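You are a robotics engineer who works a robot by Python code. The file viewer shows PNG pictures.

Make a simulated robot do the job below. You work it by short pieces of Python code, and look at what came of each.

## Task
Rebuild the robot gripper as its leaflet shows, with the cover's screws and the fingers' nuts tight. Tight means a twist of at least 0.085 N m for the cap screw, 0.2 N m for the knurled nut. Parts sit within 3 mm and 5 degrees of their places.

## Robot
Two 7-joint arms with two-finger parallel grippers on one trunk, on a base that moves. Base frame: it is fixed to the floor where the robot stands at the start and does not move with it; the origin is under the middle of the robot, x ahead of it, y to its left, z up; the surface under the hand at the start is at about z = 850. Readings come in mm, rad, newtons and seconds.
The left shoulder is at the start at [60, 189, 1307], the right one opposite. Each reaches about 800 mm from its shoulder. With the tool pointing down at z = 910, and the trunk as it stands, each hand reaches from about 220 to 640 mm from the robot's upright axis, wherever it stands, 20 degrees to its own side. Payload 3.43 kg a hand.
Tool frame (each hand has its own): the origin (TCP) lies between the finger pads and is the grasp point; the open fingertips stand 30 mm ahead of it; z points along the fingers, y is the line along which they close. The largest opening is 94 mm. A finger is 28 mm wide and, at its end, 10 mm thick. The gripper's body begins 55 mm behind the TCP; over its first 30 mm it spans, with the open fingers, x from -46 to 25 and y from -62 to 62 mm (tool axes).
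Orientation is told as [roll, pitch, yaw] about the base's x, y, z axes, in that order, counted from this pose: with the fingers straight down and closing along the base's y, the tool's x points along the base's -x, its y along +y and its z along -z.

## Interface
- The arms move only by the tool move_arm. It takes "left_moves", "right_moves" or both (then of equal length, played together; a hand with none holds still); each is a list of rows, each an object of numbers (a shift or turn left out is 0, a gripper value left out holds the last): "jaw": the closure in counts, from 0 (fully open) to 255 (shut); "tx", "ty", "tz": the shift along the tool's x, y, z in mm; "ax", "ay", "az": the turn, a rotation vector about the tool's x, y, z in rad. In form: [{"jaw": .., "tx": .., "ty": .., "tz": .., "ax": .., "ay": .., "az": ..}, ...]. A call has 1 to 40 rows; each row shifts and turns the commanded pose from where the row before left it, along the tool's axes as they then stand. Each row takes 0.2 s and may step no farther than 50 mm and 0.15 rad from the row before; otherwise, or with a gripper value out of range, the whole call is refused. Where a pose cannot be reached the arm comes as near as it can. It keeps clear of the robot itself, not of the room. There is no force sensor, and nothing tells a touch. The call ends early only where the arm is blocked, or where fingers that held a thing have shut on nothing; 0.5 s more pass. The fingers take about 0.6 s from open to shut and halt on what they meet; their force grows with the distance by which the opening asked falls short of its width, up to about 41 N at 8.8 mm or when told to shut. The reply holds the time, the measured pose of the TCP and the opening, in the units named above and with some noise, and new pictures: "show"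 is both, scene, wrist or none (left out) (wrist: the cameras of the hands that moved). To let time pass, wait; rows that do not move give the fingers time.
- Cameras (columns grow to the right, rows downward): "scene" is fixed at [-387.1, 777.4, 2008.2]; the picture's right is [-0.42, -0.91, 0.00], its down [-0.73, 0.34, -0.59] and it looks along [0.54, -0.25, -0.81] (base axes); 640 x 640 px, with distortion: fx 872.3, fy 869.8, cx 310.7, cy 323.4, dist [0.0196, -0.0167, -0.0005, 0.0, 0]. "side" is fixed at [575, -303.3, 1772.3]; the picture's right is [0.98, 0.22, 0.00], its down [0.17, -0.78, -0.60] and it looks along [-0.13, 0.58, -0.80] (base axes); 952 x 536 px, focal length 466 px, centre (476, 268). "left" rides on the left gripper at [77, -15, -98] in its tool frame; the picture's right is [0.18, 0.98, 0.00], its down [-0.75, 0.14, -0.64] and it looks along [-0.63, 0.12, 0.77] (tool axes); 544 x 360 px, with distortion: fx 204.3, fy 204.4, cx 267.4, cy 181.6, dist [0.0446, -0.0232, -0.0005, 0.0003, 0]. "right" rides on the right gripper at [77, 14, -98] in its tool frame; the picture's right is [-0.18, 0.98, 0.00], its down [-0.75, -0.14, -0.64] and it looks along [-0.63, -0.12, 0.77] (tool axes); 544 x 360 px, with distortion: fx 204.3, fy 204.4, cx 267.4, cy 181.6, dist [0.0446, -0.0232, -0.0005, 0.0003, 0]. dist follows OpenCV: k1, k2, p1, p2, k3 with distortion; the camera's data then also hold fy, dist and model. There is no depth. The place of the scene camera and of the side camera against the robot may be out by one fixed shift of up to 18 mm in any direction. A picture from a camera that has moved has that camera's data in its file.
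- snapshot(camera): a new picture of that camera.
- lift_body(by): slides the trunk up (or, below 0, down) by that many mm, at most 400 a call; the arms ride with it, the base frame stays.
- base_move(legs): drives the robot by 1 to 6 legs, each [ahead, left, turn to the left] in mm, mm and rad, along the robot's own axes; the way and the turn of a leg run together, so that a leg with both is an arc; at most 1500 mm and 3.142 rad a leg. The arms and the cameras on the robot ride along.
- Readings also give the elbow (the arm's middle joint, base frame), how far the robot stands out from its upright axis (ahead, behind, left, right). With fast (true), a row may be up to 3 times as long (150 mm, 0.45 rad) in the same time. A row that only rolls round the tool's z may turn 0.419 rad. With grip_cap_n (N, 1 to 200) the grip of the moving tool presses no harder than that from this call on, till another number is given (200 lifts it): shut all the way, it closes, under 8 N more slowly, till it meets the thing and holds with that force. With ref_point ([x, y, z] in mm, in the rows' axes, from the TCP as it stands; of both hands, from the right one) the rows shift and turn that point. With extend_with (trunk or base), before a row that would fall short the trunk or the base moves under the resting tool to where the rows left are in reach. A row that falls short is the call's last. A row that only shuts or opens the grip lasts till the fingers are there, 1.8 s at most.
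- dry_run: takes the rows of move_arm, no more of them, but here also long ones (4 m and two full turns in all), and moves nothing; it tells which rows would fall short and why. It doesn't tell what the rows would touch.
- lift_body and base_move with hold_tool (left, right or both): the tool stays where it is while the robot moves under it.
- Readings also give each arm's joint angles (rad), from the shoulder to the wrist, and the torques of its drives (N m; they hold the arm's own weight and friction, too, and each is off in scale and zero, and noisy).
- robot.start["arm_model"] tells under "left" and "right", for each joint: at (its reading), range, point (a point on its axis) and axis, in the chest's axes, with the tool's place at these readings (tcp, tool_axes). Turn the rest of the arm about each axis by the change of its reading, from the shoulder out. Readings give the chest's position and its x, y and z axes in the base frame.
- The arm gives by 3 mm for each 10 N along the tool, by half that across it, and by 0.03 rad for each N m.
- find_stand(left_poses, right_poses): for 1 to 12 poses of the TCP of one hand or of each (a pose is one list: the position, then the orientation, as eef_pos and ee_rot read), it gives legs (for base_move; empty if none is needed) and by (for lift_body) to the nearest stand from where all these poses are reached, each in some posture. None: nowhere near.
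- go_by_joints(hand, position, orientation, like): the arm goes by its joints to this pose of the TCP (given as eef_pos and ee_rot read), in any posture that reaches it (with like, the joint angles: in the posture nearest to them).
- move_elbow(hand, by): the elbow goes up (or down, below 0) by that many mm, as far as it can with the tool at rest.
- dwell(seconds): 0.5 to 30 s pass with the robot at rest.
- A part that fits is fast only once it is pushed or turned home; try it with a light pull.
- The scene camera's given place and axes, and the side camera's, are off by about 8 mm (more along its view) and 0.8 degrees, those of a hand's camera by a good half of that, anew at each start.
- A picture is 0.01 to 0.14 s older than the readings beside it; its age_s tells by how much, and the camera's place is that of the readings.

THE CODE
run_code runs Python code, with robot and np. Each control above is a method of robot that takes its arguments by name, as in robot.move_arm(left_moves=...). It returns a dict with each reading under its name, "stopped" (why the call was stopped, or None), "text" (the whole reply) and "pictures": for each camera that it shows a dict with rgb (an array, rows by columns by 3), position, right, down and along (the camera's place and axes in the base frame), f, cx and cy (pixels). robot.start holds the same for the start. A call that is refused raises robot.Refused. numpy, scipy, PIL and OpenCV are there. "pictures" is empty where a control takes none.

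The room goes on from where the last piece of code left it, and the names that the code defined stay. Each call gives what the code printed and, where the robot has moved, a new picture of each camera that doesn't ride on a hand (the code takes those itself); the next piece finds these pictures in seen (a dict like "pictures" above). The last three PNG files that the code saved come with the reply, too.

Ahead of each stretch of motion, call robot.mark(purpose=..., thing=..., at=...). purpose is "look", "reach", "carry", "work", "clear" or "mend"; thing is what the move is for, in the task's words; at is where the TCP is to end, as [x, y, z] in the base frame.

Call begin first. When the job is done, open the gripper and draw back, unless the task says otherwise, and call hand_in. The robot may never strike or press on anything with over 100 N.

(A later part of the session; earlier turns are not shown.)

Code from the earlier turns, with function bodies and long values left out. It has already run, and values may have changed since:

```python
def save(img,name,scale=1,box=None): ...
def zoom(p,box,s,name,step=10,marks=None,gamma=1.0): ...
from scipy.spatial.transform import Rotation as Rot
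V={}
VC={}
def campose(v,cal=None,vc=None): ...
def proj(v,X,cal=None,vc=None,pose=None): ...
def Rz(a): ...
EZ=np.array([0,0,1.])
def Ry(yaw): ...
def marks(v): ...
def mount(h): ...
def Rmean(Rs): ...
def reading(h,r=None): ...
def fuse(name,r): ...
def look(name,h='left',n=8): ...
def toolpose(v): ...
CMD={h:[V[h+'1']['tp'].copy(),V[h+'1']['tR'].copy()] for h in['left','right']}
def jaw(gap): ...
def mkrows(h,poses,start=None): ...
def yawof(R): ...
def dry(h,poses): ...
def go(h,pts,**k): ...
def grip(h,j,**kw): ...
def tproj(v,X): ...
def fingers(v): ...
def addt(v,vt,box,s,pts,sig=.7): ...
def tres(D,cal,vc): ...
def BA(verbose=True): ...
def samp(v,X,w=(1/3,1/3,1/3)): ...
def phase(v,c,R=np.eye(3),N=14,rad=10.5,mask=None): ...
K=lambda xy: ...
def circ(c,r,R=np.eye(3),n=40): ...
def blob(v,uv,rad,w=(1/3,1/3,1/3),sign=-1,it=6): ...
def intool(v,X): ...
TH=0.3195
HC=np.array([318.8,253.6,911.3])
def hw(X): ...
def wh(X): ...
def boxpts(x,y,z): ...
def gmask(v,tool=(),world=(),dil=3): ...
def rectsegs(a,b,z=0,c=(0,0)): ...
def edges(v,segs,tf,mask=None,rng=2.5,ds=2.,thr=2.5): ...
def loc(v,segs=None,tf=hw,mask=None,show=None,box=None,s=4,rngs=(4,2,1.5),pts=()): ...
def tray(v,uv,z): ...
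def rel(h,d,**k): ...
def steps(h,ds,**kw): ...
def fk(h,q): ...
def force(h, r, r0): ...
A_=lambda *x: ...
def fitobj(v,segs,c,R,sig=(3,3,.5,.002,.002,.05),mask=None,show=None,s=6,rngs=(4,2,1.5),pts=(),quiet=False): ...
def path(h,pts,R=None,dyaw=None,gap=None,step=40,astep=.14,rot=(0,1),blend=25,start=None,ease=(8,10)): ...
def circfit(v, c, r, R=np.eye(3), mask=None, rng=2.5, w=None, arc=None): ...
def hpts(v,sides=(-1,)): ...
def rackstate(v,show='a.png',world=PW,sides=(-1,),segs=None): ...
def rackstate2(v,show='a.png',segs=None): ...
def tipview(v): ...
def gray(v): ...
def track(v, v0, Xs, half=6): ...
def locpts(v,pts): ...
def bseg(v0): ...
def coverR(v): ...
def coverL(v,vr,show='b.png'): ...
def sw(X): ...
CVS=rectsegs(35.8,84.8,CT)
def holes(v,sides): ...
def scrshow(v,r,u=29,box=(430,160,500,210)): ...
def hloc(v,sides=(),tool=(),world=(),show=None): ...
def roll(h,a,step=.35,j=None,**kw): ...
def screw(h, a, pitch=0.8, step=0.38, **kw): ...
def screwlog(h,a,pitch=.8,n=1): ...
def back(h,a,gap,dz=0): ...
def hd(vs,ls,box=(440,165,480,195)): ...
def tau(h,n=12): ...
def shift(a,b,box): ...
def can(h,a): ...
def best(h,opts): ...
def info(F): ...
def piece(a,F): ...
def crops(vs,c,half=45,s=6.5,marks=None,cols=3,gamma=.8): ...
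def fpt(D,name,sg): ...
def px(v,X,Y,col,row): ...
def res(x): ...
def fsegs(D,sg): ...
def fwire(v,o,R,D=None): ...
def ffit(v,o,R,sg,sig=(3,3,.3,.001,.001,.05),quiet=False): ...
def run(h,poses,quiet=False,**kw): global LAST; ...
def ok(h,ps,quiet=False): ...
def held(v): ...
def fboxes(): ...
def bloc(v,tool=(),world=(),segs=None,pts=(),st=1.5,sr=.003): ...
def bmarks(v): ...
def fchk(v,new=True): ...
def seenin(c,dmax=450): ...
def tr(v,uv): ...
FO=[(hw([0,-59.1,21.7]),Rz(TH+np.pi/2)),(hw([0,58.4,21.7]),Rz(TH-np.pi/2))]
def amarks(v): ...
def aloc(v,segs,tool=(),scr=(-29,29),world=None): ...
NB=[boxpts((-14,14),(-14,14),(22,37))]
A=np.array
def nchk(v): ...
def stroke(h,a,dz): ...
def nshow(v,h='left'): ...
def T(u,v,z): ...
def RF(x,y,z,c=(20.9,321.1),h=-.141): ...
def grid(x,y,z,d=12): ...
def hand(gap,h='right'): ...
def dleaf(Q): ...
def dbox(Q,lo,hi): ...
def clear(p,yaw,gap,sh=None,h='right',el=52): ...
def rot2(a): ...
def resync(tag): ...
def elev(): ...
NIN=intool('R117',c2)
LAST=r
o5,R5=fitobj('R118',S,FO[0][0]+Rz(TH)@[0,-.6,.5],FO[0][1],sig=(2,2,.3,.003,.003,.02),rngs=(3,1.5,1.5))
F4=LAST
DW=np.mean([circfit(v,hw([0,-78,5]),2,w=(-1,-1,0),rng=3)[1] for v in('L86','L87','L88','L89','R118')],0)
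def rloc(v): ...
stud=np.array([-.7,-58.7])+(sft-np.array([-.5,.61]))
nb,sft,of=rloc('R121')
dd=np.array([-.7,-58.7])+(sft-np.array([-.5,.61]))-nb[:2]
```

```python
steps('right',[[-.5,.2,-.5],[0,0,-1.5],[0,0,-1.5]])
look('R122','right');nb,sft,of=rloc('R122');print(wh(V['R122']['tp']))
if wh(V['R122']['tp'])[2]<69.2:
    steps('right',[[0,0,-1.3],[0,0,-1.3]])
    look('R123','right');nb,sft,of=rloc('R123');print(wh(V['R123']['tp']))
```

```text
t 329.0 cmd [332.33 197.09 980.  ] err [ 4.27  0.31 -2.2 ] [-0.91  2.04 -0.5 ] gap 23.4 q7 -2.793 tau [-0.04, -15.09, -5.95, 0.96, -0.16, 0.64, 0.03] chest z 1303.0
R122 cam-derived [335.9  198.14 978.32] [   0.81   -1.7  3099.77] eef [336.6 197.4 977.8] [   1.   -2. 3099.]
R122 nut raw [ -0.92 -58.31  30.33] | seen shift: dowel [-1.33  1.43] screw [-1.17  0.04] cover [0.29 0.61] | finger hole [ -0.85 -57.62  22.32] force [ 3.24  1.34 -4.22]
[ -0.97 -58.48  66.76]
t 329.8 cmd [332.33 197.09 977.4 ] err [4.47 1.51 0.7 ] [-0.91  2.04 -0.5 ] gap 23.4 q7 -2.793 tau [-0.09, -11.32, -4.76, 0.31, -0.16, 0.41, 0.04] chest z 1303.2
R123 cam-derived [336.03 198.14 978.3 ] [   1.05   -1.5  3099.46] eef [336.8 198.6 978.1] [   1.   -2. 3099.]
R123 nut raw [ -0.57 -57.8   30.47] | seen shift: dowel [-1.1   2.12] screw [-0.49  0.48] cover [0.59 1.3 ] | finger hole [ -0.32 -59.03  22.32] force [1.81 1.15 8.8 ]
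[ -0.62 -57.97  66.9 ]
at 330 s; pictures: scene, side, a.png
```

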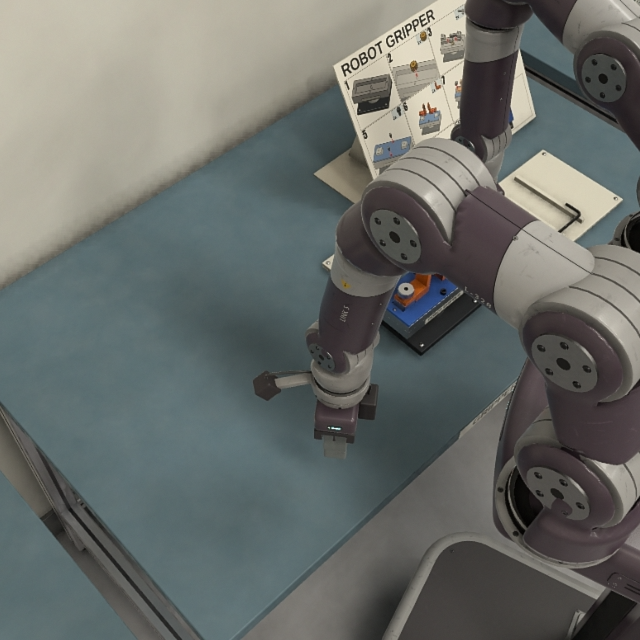

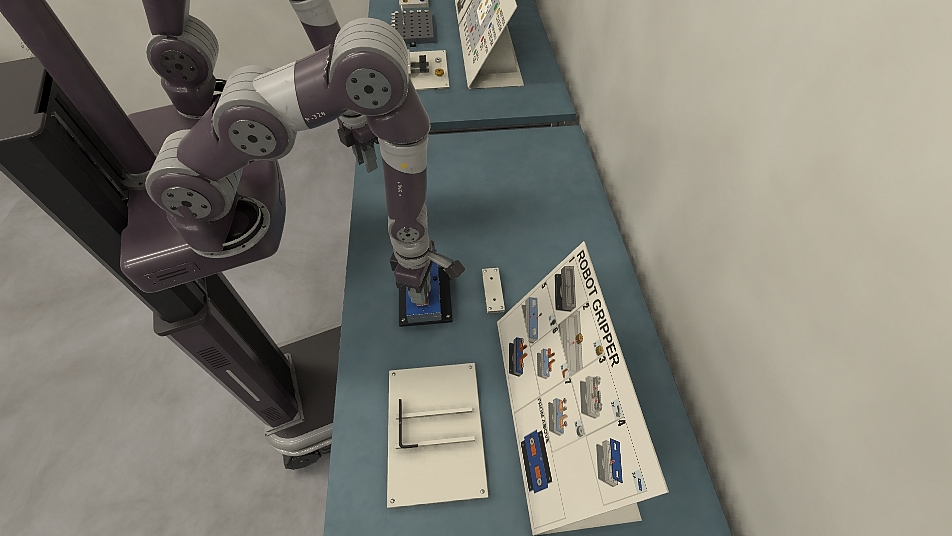

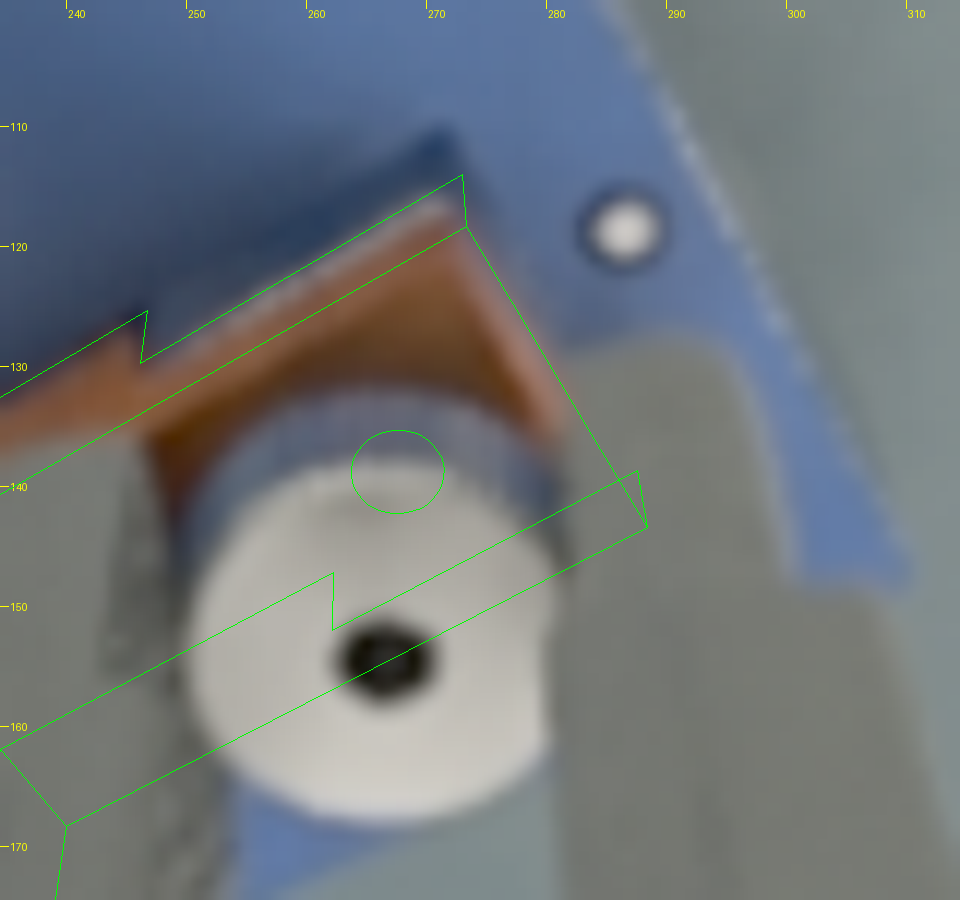

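```python
robot.mark(purpose="work",thing="knurled nut",at=[float(x) for x in hw([0,-59.1,62])])
CMD['right'][0]=CMD['right'][0]+[3.3,.4,-.6]
def infoR(): print('   ',LAST['right_joint angles'],force('right',LAST,F4),LAST.get("right joints allow a turn about the tool's z of"))
steps('right',[[.4,.1,.2,-.12]],quiet=True)
assert can('right',-5.45)
roll('right',-5.45,step=.39);infoR();tot=5.57
steps('right',[[0,0,2.4]]);infoR()
look('R124','right');print(wh(V['R124']['tp']))
zoom(V['R124'],(170,60,360,200),6,'a.png',gamma=.7)
```

```text
t 333.7 cmd [335.98 197.71 977.  ] err [ 1.72  1.19 -1.3 ] [-0.92  4.38 -1.5 ] gap 23.4 q7 1.784 tau [-0.52, -13.53, -7.0, -1.42, -0.04, 0.12, -0.01] chest z 1304.8
    [0.314, 0.654, 0.571, 1.918, 1.002, 0.002, 1.784] [-2.21 -2.3   5.72] [2.967, -6.283]
t 334.2 cmd [335.98 197.71 979.4 ] err [ 2.12  1.39 -3.3 ] [0.64 5.62 3.49] gap 23.4 q7 1.778 tau [0.1, -15.6, -8.93, -0.97, -0.13, -0.28, -0.04] chest z 1305.5
    [0.316, 0.653, 0.567, 1.923, 1.0, 0.002, 1.778] [-1.07  0.36 -5.  ] [2.967, -6.283]
R124 cam-derived [336.76 197.95 976.71] [   -4.46    -4.4  -2466.6 ] eef [338.1 199.1 976.1] [   -4.    -4. -2467.]
[  0.39 -58.14  65.1 ]
at 334 s; pictures: scene, side, a.png
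```

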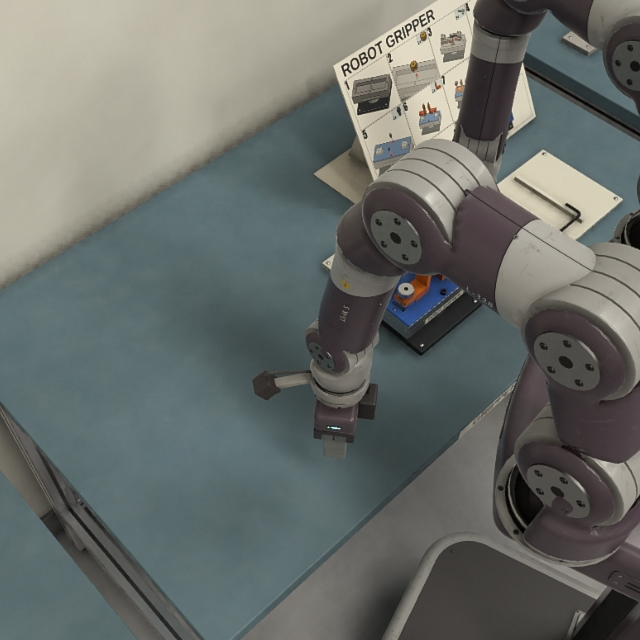

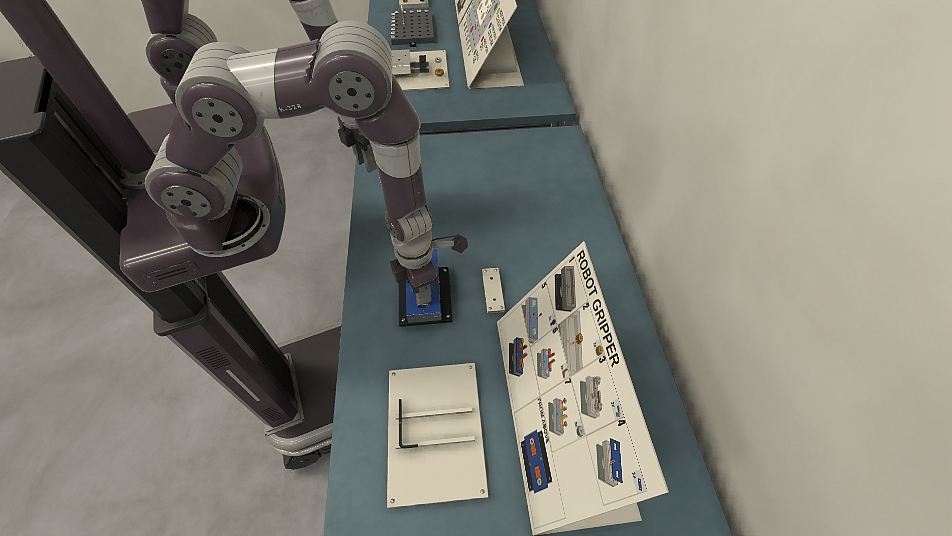

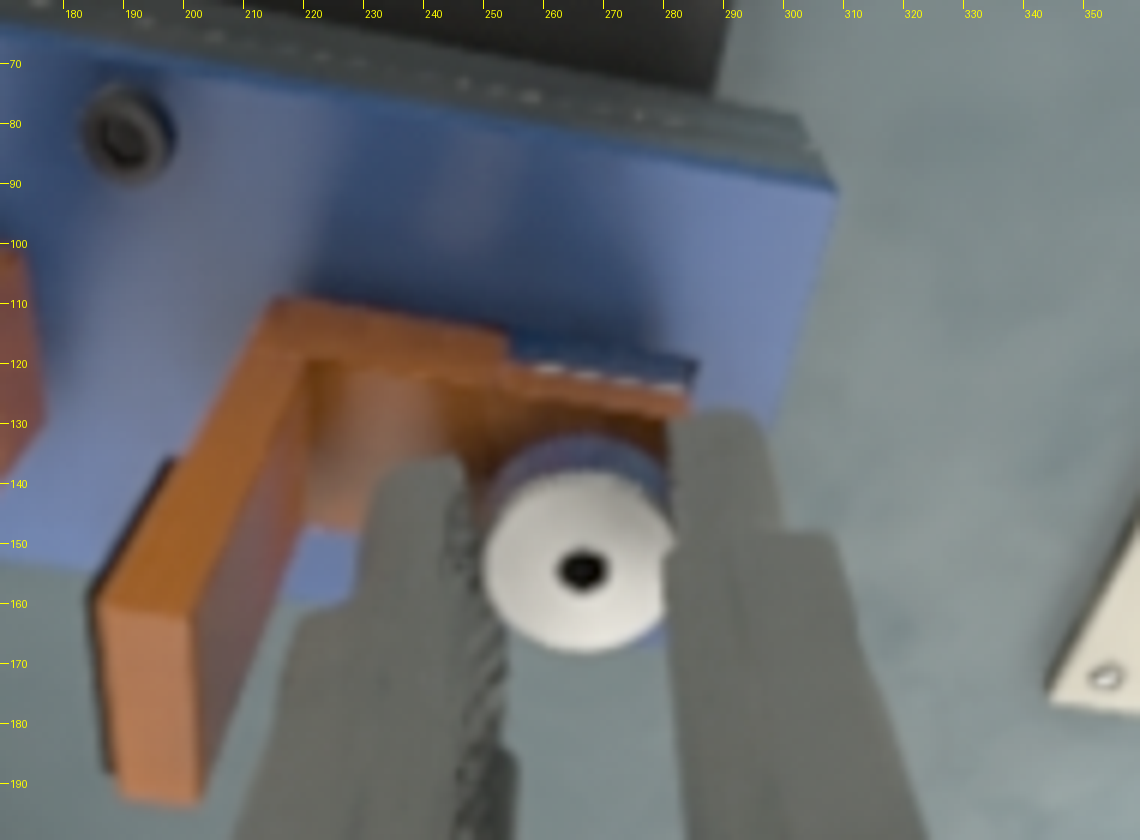

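```python
steps('right',[[-.2,-.2,-1.6]],quiet=True)
k=125
for i in range(4):
    assert can('right',5.6)
    back('right',5.6,29.5);infoR();nshow('R%d'%k,'right');k+=1
    assert can('right',-5.6)
    stroke('right',5.6,.9);tot+=5.6;infoR()
    t=LAST['right_joint torques'];f=force('right',LAST,F4)
    if (t[6]+t[4]+.1)/2>.2 or f[2]>8: print('maybe home');break
print(tot)
nshow('R%d'%k,'right')
ims=[zoom(V[v],(170,60,330,200),5.5,'t.png',gamma=.7) for v in('R124','R%d'%k)];save(np.hstack(ims),'a.png')
```

```text
t 338.2 cmd [335.86 197.46 977.8 ] err [ 1.34  0.34 -1.8 ] [-2.95  6.03  6.51] gap 29.5 q7 -1.107 tau [-0.38, -14.13, -7.0, -0.93, 0.01, 0.03, 0.02] chest z 1305.7
    [0.314, 0.653, 0.572, 1.922, -1.716, 0.002, -1.107] [-1.19  0.45  2.94] [6.283, -2.967]
R125 cam-derived [336.43 197.01 976.44] [   2.98   -3.69 3135.12] eef [337.2 197.8 976. ] [   3.   -6. 3136.]
  tcp [ -0.55 -59.01  64.92] hole px [266.17 154.32] [ 0.3  -0.49 23.6 ] [ -0.24 -58.68  41.32]
t 342.1 cmd [335.86 197.46 976.9 ] err [ 0.44  0.74 -2.2 ] [-1.54  5.16  0.49] gap 23.5 q7 1.641 tau [0.18, -13.7, -7.96, -0.94, 0.03, -0.14, 0.03] chest z 1305.6
    [0.312, 0.653, 0.576, 1.916, 1.145, 0.0, 1.641] [-1.49 -0.23  1.52] [2.967, -6.283]
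t 345.7 cmd [335.86 197.46 976.9 ] err [ 0.64  0.84 -2.  ] [-3.96  5.03  9.51] gap 29.4 q7 -1.222 tau [-0.42, -14.03, -7.29, -0.83, 0.03, 0.03, 0.03] chest z 1305.6
    [0.312, 0.653, 0.585, 1.908, -1.602, 0.002, -1.222] [-1.11  0.54  2.16] [6.283, -2.967]
R126 cam-derived [336.77 197.66 975.12] [   2.96   -4.68 3139.61] eef [336.5 198.3 974.9] [   4.   -5. 3139.]
  tcp [ -0.54 -58.41  63.71] hole px [264.64 155.28] [-0.28 -1.69 23.6 ] [ -0.4  -56.76  40.11]
t 350.2 cmd [335.86 197.46 976.  ] err [ 0.64  0.94 -0.9 ] [-0.62  0.78 -2.5 ] gap 23.6 q7 1.548 tau [-0.05, -13.64, -8.02, 0.25, -0.06, -0.15, 0.02] chest z 1305.0
    [0.314, 0.625, 0.63, 1.883, 1.236, 0.0, 1.548] [ 0.69  0.4  -2.68] [2.967, -6.283]
t 354.5 cmd [335.86 197.46 976.  ] err [ 0.44  0.64 -0.7 ] [ 2.07  5.97 -0.51] gap 29.8 q7 -1.306 tau [0.06, -13.77, -7.12, -0.75, -0.07, -0.05, 0.01] chest z 1305.4
    [0.319, 0.653, 0.583, 1.909, -1.515, -0.003, -1.306] [-1.02  0.58  2.88] [6.283, -2.967]
R127 cam-derived [336.22 198.02 974.38] [  -2.35   -5.72 3130.09] eef [336.3 198.1 975.3] [  -2.   -6. 3129.]
  tcp [ -0.87 -58.21  63.54] hole px [265.91 154.66] [ 0.06 -0.71 23.6 ] [ -0.7  -57.46  39.94]
t 358.3 cmd [335.86 197.46 975.1 ] err [ 0.44  1.64 -1.9 ] [ 1.73  2.65 -2.5 ] gap 23.5 q7 1.475 tau [0.26, -11.94, -6.41, 0.0, 0.02, 0.07, 0.02] chest z 1308.7
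    [0.318, 0.641, 0.634, 1.868, 1.309, 0.003, 1.475] [ 0.02 -0.45  5.68] [2.967, -6.283]
t 362.0 cmd [335.86 197.46 975.1 ] err [ 0.14  2.14 -2.  ] [-5.92 10.05  8.53] gap 29.5 q7 -1.344 tau [-0.21, -13.97, -6.99, -0.61, 0.02, 0.02, 0.0] chest z 1305.7
    [0.311, 0.668, 0.562, 1.92, -1.477, 0.002, -1.344] [-0.59  0.69  2.09] [6.283, -2.967]
R128 cam-derived [334.84 199.01 974.2 ] [   4.12   -7.17 3138.81] eef [336.  199.6 973.1] [   6.  -10. 3138.]
  tcp [ -1.28 -56.77  62.35] hole px [265.99 154.58] [ 0.11 -0.64 23.6 ] [ -1.19 -56.24  38.75]
t 365.8 cmd [335.86 197.46 974.2 ] err [ 1.94  0.54 -1.1 ] [0.62 5.62 8.49] gap 23.7 q7 1.449 tau [0.22, -12.97, -7.06, -0.44, 0.31, -0.05, 0.27] chest z 1305.8
    [0.316, 0.649, 0.599, 1.897, 1.326, 0.003, 1.449] [-0.63 -0.16  3.54] [2.967, -6.283]
maybe home
27.97
R129 cam-derived [335.5  197.16 974.38] [   -5.73    -5.13 -2464.56] eef [337.8 198.  973.1] [   -4.    -4. -2462.]
  tcp [ -0.65 -58.79  62.44] hole px [266.63 154.95] [-0.28 -0.26 23.6 ] [ -1.14 -58.57  38.84]
at 366 s; pictures: scene, side, t.png, a.png
```

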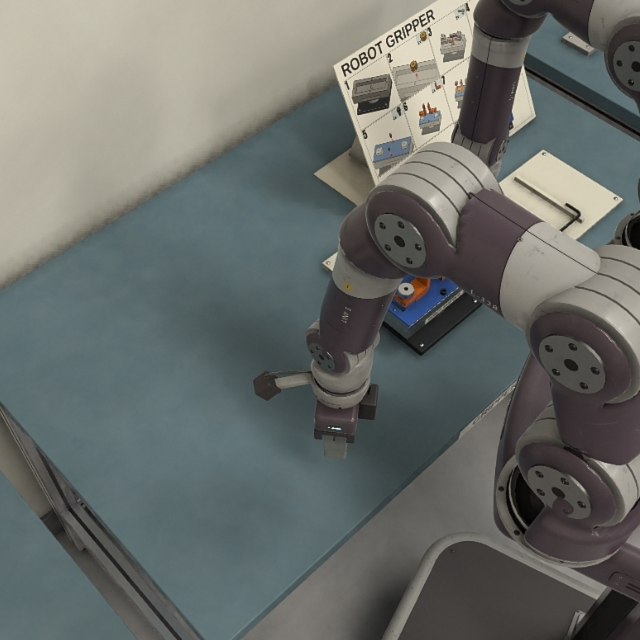

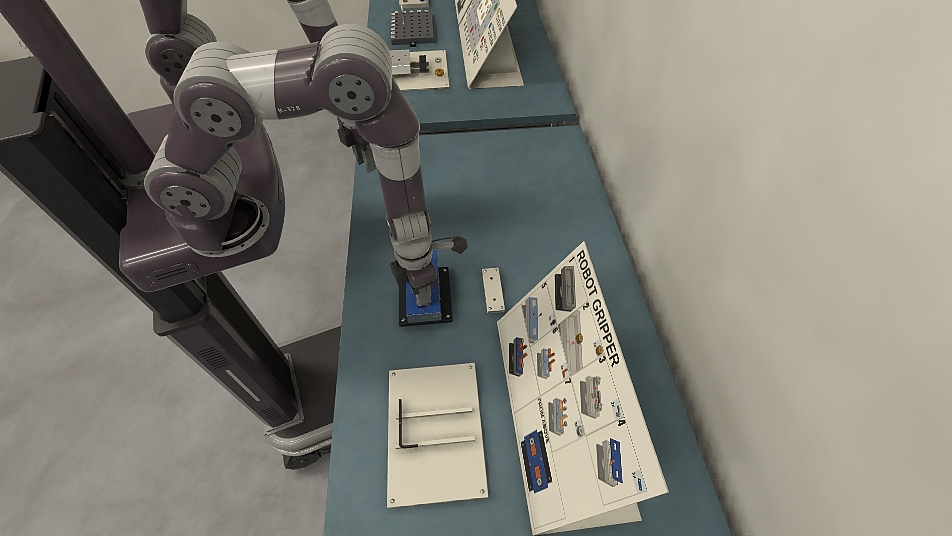

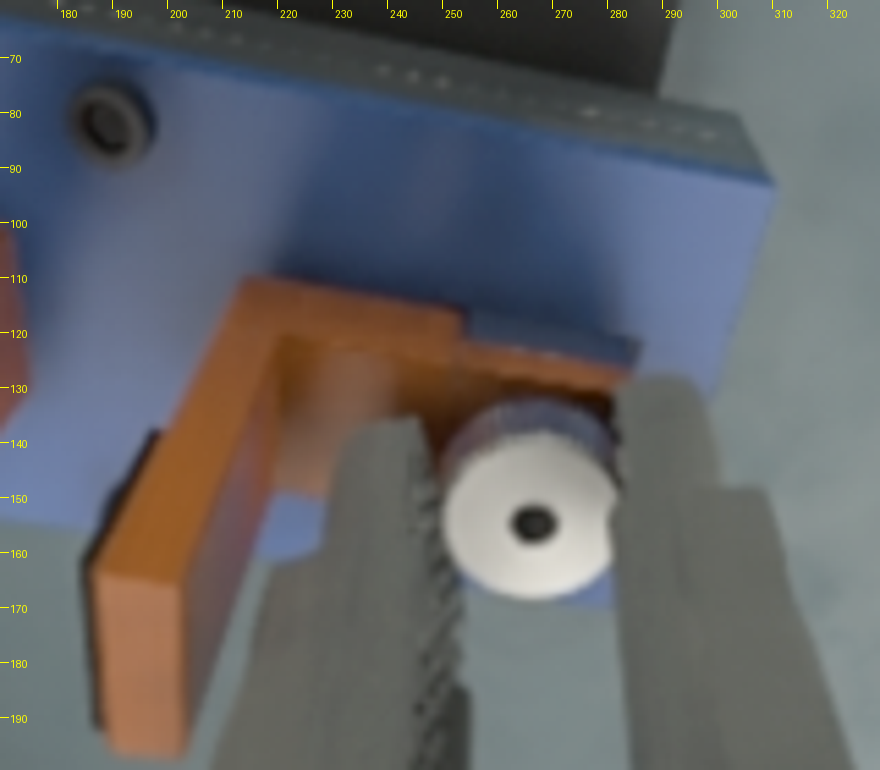

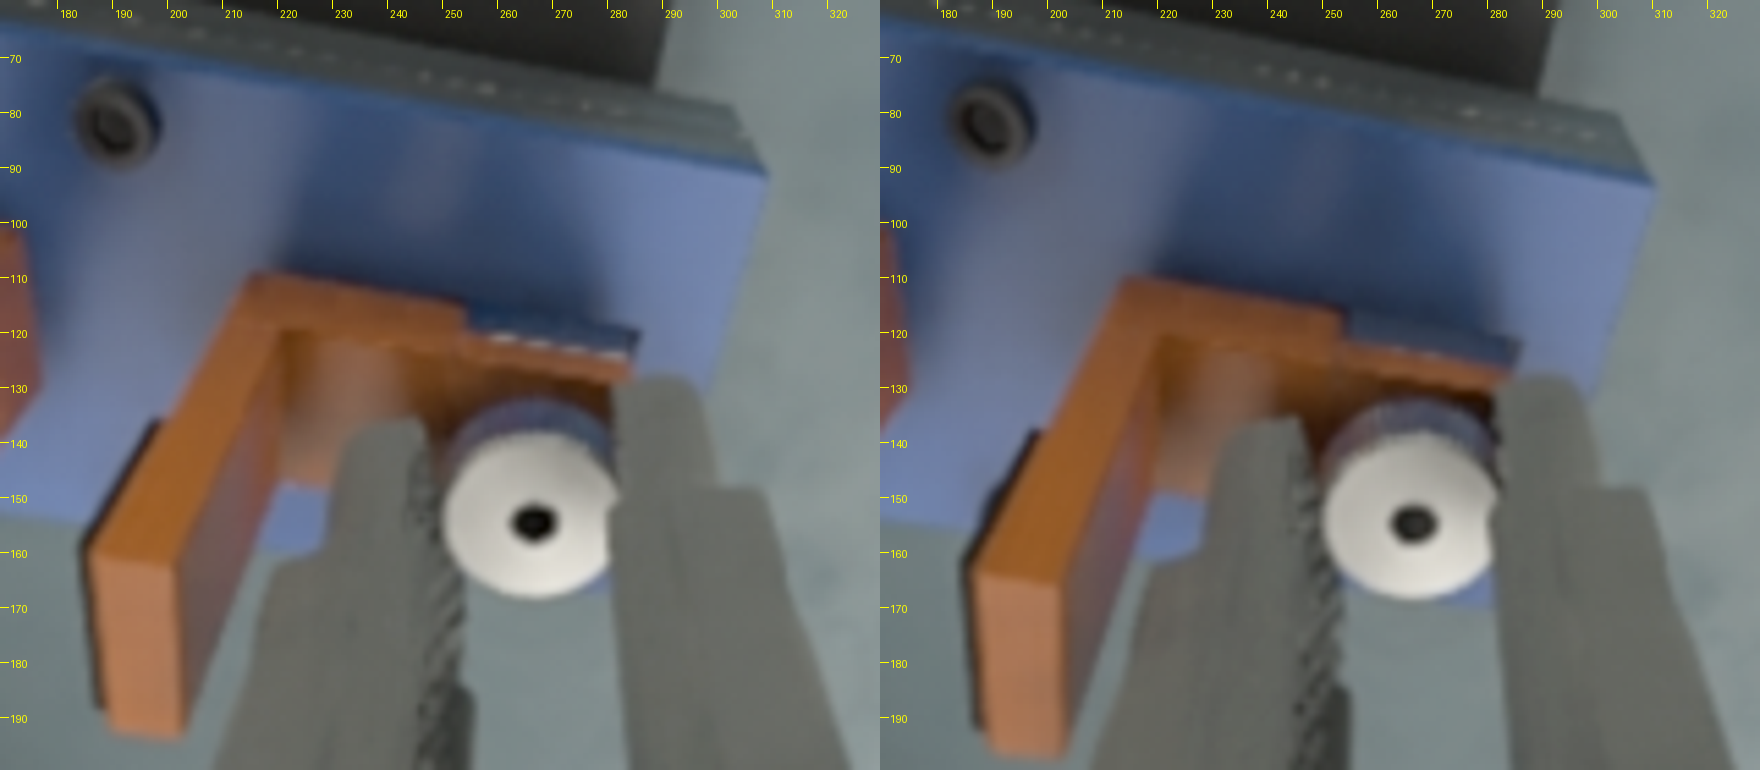

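```python
roll('right',-.5,step=.25);infoR()
t=LAST['right_joint torques']
assert (t[4]+t[6])/2>.15
end=hw([20,-150,105])
robot.mark(purpose="clear",thing="knurled nut",at=[float(x) for x in end])
p,R=CMD['right']
ps=[(p,R,jaw(30))]+path('right',[p+EZ*30,end],step=25,blend=12)
ps=[(a,b,jaw(80) if wh(a)[1]<-95 else c_) for a,b,c_ in ps]
print([wh(a[0]).round() for a in ps],np.min([clear(a[0],yawof(a[1]),80) for a in ps],0));assert ok('right',ps)
run('right',ps)
look('R130','right');look('L130');look('S130','side');look('C130','scene')
zoom(V['R130'],(0,20,300,300),4,'a.png',step=50,gamma=.75)
a=zoom(V['S130'],(385,235,465,335),8,'t.png',gamma=.8);b=zoom(V['L130'],(425,165,544,290),6.4,'t.png',gamma=.75);save(np.hstack([a,b]),'t.png')
```

```text
t 366.7 cmd [335.86 197.46 974.2 ] err [ 2.04  0.84 -1.5 ] [1.62 2.32 8.5 ] gap 23.7 q7 1.696 tau [0.77, -14.61, -8.15, -1.57, 0.36, -0.46, 0.3] chest z 1305.7
    [0.316, 0.642, 0.611, 1.89, 1.578, 0.002, 1.696] [-2.61  1.77  1.76] [2.443, -6.283]
[array([ -1., -59.,  63.]), array([ -1., -59.,  69.]), array([ -1., -59.,  80.]), array([  1., -68.,  94.]), array([  6., -89.,  97.]), array([  11., -110.,  100.]), array([  15., -130.,  102.]), array([  19., -144.,  104.]), array([  20., -150.,  105.])] [139.15 369.74   0.   170.68]
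t 370.7 cmd [ 384.9   117.47 1016.3 ] err [-1.6  -0.77 -1.2 ] [ 1.94  6.42 -1.51] gap 79.9 q7 2.993 tau [-0.42, -15.81, -6.72, -1.04, -0.16, -0.12, 0.03] chest z 1304.5
R130 cam-derived [ 383.57  117.41 1016.09] [   -0.14    -5.04 -2970.94] eef [ 383.3  116.7 1015.1] [   -3.    -6. -2972.]
L130 cam-derived [  98.38  523.39 1006.4 ] [    1.41    -3.61 -2143.47] eef [  98.8  525.8 1005.1] [   -1.    -1. -2142.]
at 371 s; pictures: scene, side, a.png, t.png
```

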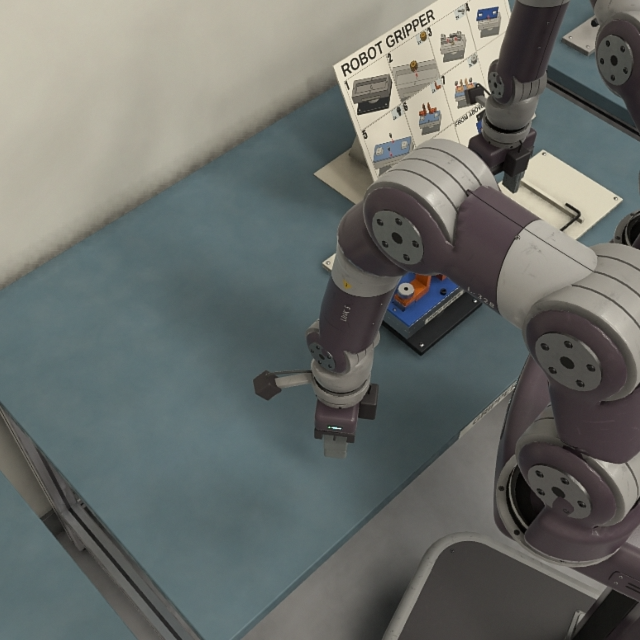

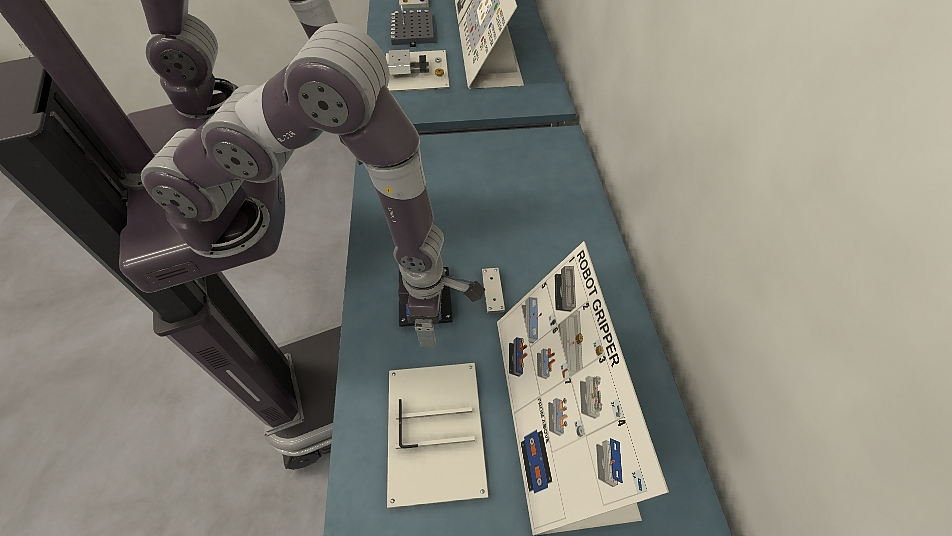

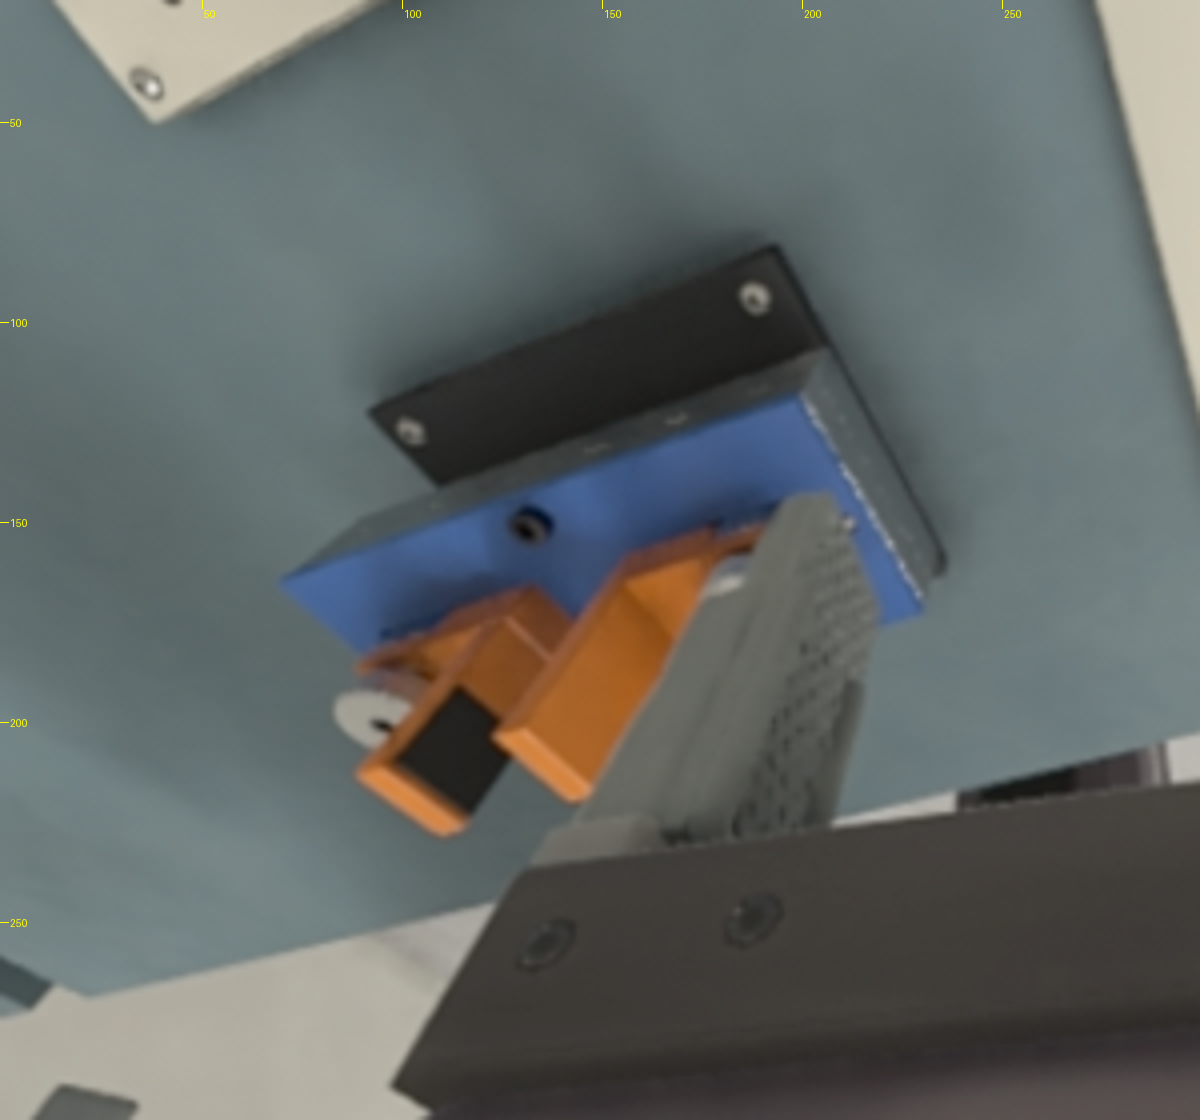

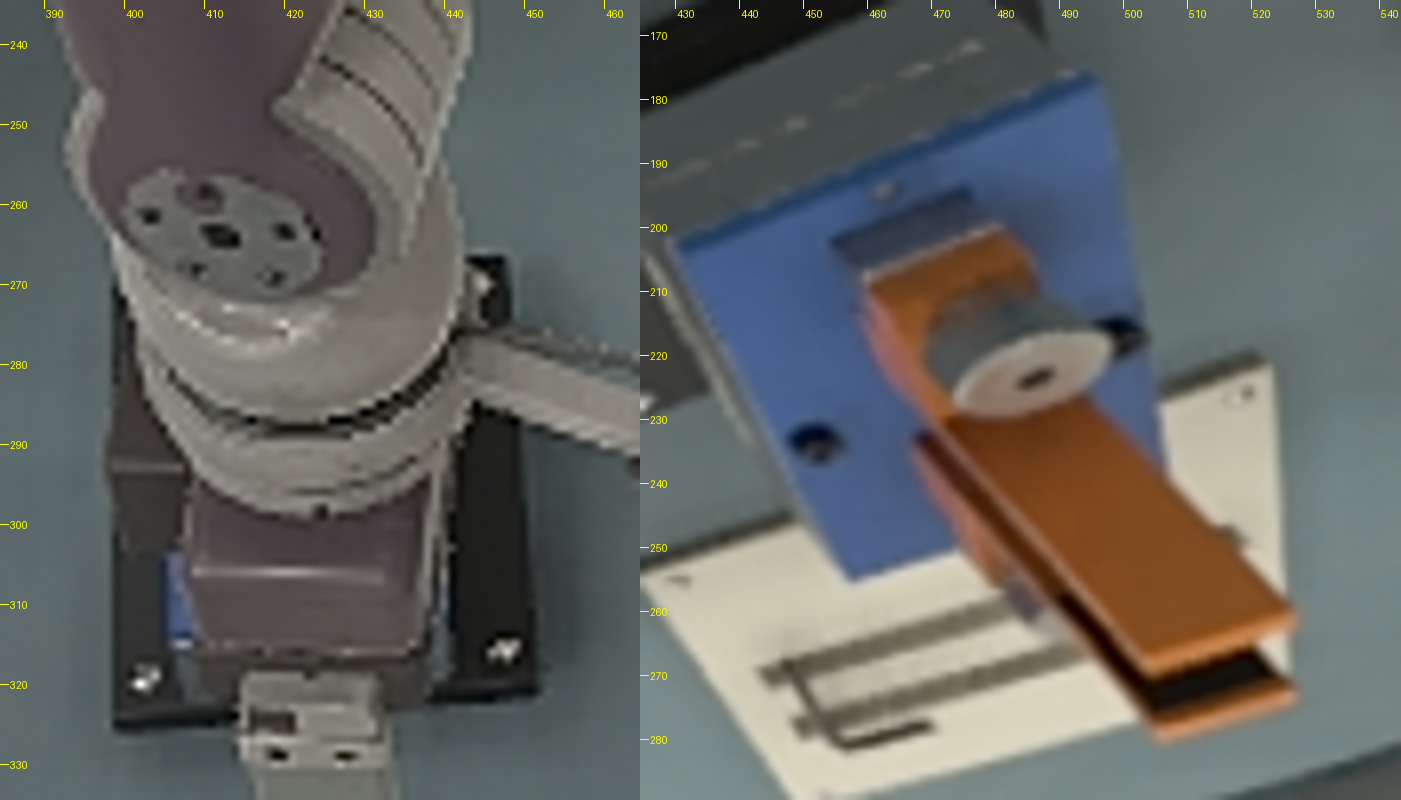

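```python
end=hw([25,-215,125])
robot.mark(purpose="clear",thing="knurled nut",at=[float(x) for x in end])
ps=path('right',[end],R=Ry(yawof(CMD['right'][1])+.3),dyaw=.3,step=25);assert ok('right',ps)
run('right',ps)
look('R131','right');look('L131');look('S131','side');look('C131','scene')
aloc('R131',CVS,(),scr=(29,),world=[o+boxpts((-14,47),(-14,14),(-15,56))@R.T for o,R in FO])
mk=[]
for i,(o,R) in enumerate(FO):
    sg=-1 if i==0 else 1
    S=[(A([12.5,sg*12,-15.5]),A([43,sg*12,-15.5])),(A([35,-12,54.]),A([35,12,54.])),(A([43,-12,54.]),A([43,12,54.])),(A([35,12,54.]),A([43,12,54.])),(A([35,-12,54.]),A([43,-12,54.]))]
    S+=[(A([43,sg*12,-15.5]),A([43,sg*12,25])),(A([-12,-12,-7.7]),A([-12,12,-7.7])),(A([-12,sg*12,-7.7]),A([12,sg*12,-7.7]))] if i==0 else [(A([35,sg*12,10.]),A([35,sg*12,54])),(A([-12,sg*12,-7.7]),A([12,sg*12,-7.7])),(A([43,-2,-15.5]),A([43,12,-15.5]))]
    of,Rf=fitobj('R131',S,o+[0,0,.5],R,sig=(1.5,1.5,.5,.02,.02,.08),rngs=(3,1.5,1.5),quiet=True);mk+=fwire('R131',of,Rf)
    print('finger',i,wh(of),'deg off',np.degrees(Rot.from_matrix(Rf@R.T).as_rotvec()))
u=proj('R131',hw([0,0,25])).round().astype(int)
box=(u[0]-75,u[1]-70,u[0]+95,u[1]+70)
save(np.hstack([zoom(V['R131'],box,5.5,'t.png',gamma=.75,step=50),zoom(V['R131'],box,5.5,'t.png',gamma=.75,step=50,marks=mk)]),'a.png')
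print('leaflet/key shift px',shift('side0','S131',(520,330,650,500)),shift('S82','S131',(388,392,480,460)))
```

```text
t 372.1 cmd [ 410.06   57.33 1036.3 ] err [ 1.14  0.97 -1.8 ] [-2.26  2.21  5.5 ] gap 79.9 q7 2.531 tau [0.03, -14.92, -7.66, -2.11, -0.01, 0.01, 0.02] chest z 1304.5
R131 cam-derived [ 409.67   57.52 1035.5 ] [    0.93    -4.02 -2663.82] eef [ 411.2   58.3 1034.5] [    1.    -3. -2665.]
L131 cam-derived [  98.29  523.56 1006.32] [    1.64    -3.82 -2143.38] eef [  98.7  526.  1005. ] [    1.    -1. -2142.]
R131 vc [-1.91 -0.55  0.85] [-0.44 -0.57  2.27] | 0:-0.08(35) 2:0.04(141) 3:0.23(69)
  true-cmd [ 0.42  2.41 -2.28] [-3.57  2.81  3.99] tcp [  25.42 -212.59  122.72] yaw rel -2.986
finger 0 [ -0.64 -58.47  21.79] deg off [-0.02 -0.22 -0.28]
finger 1 [-0.43 57.76 22.05] deg off [ 0.65  0.54 -0.1 ]
leaflet/key shift px [ 0.   -0.01] [0.01 0.  ]
at 372 s; pictures: scene, side, t.png, a.png
```

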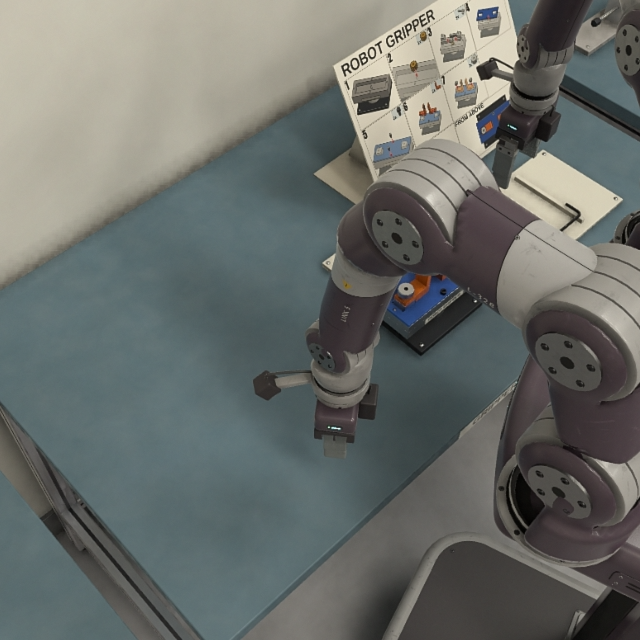

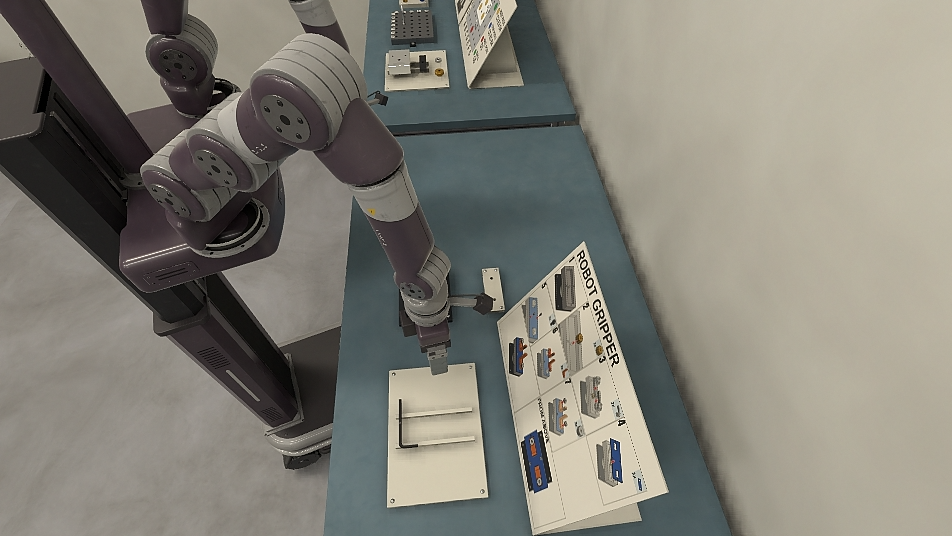

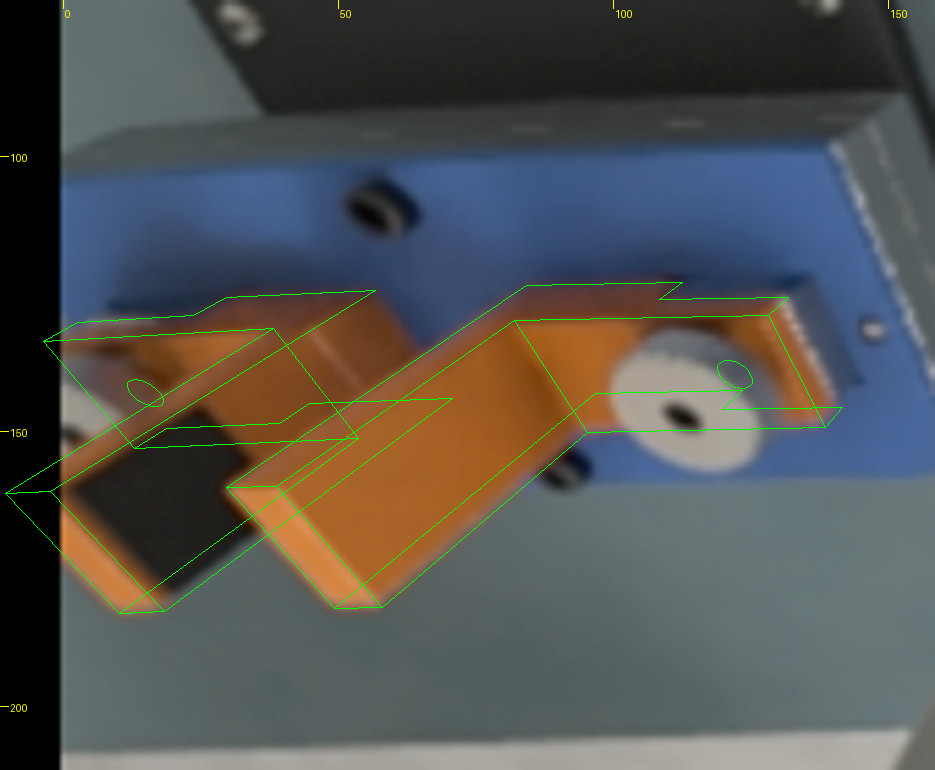

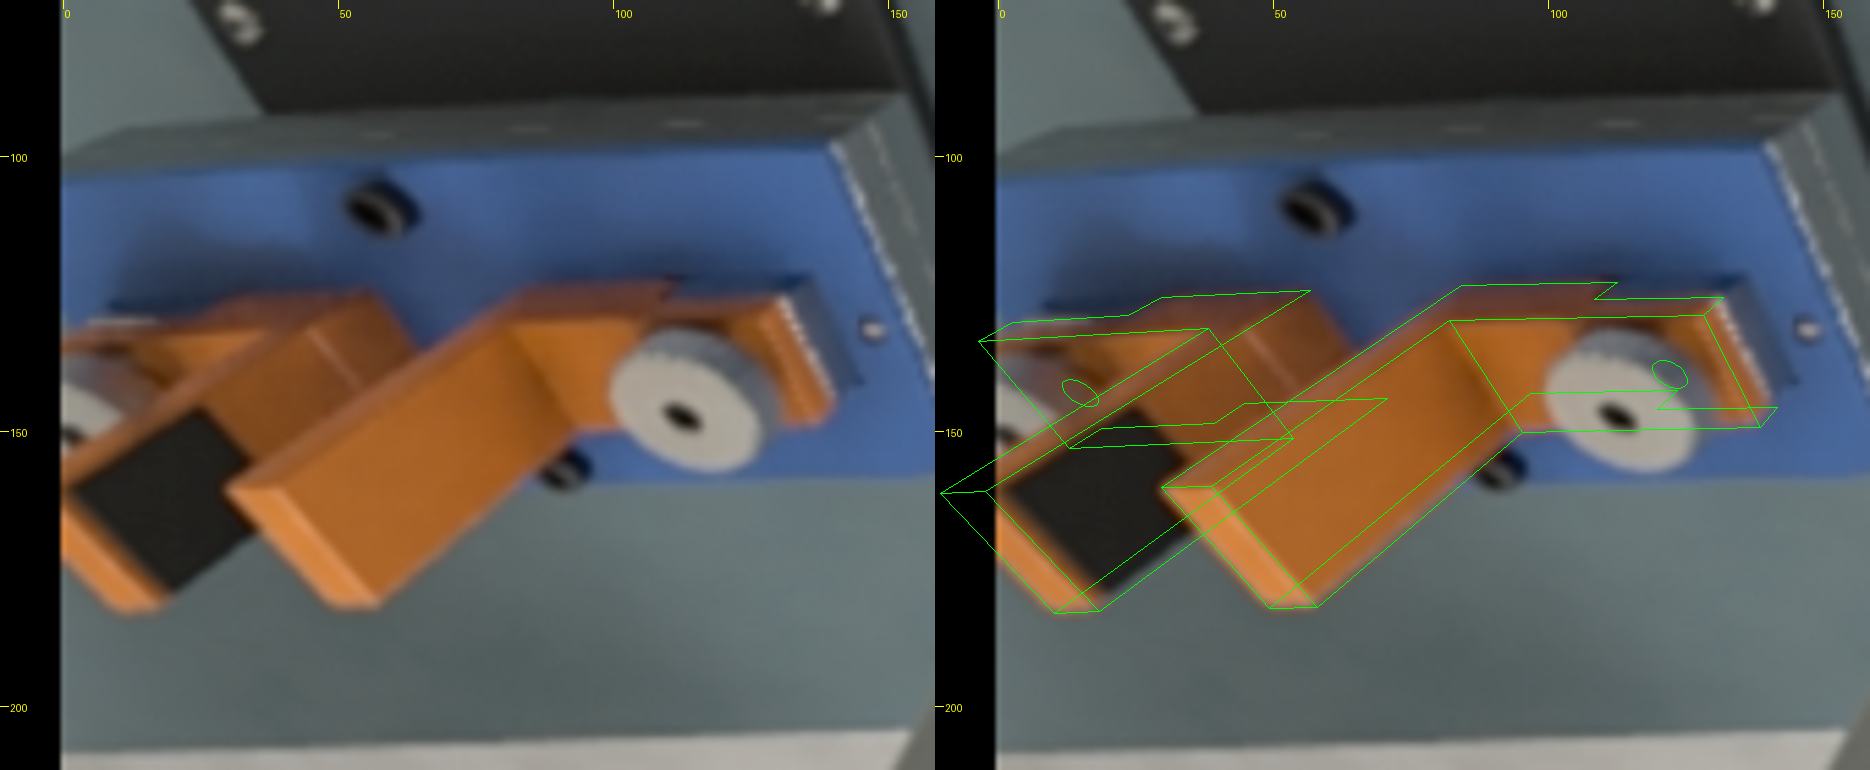

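Request:
hand_in()

```text
Handed in.
```

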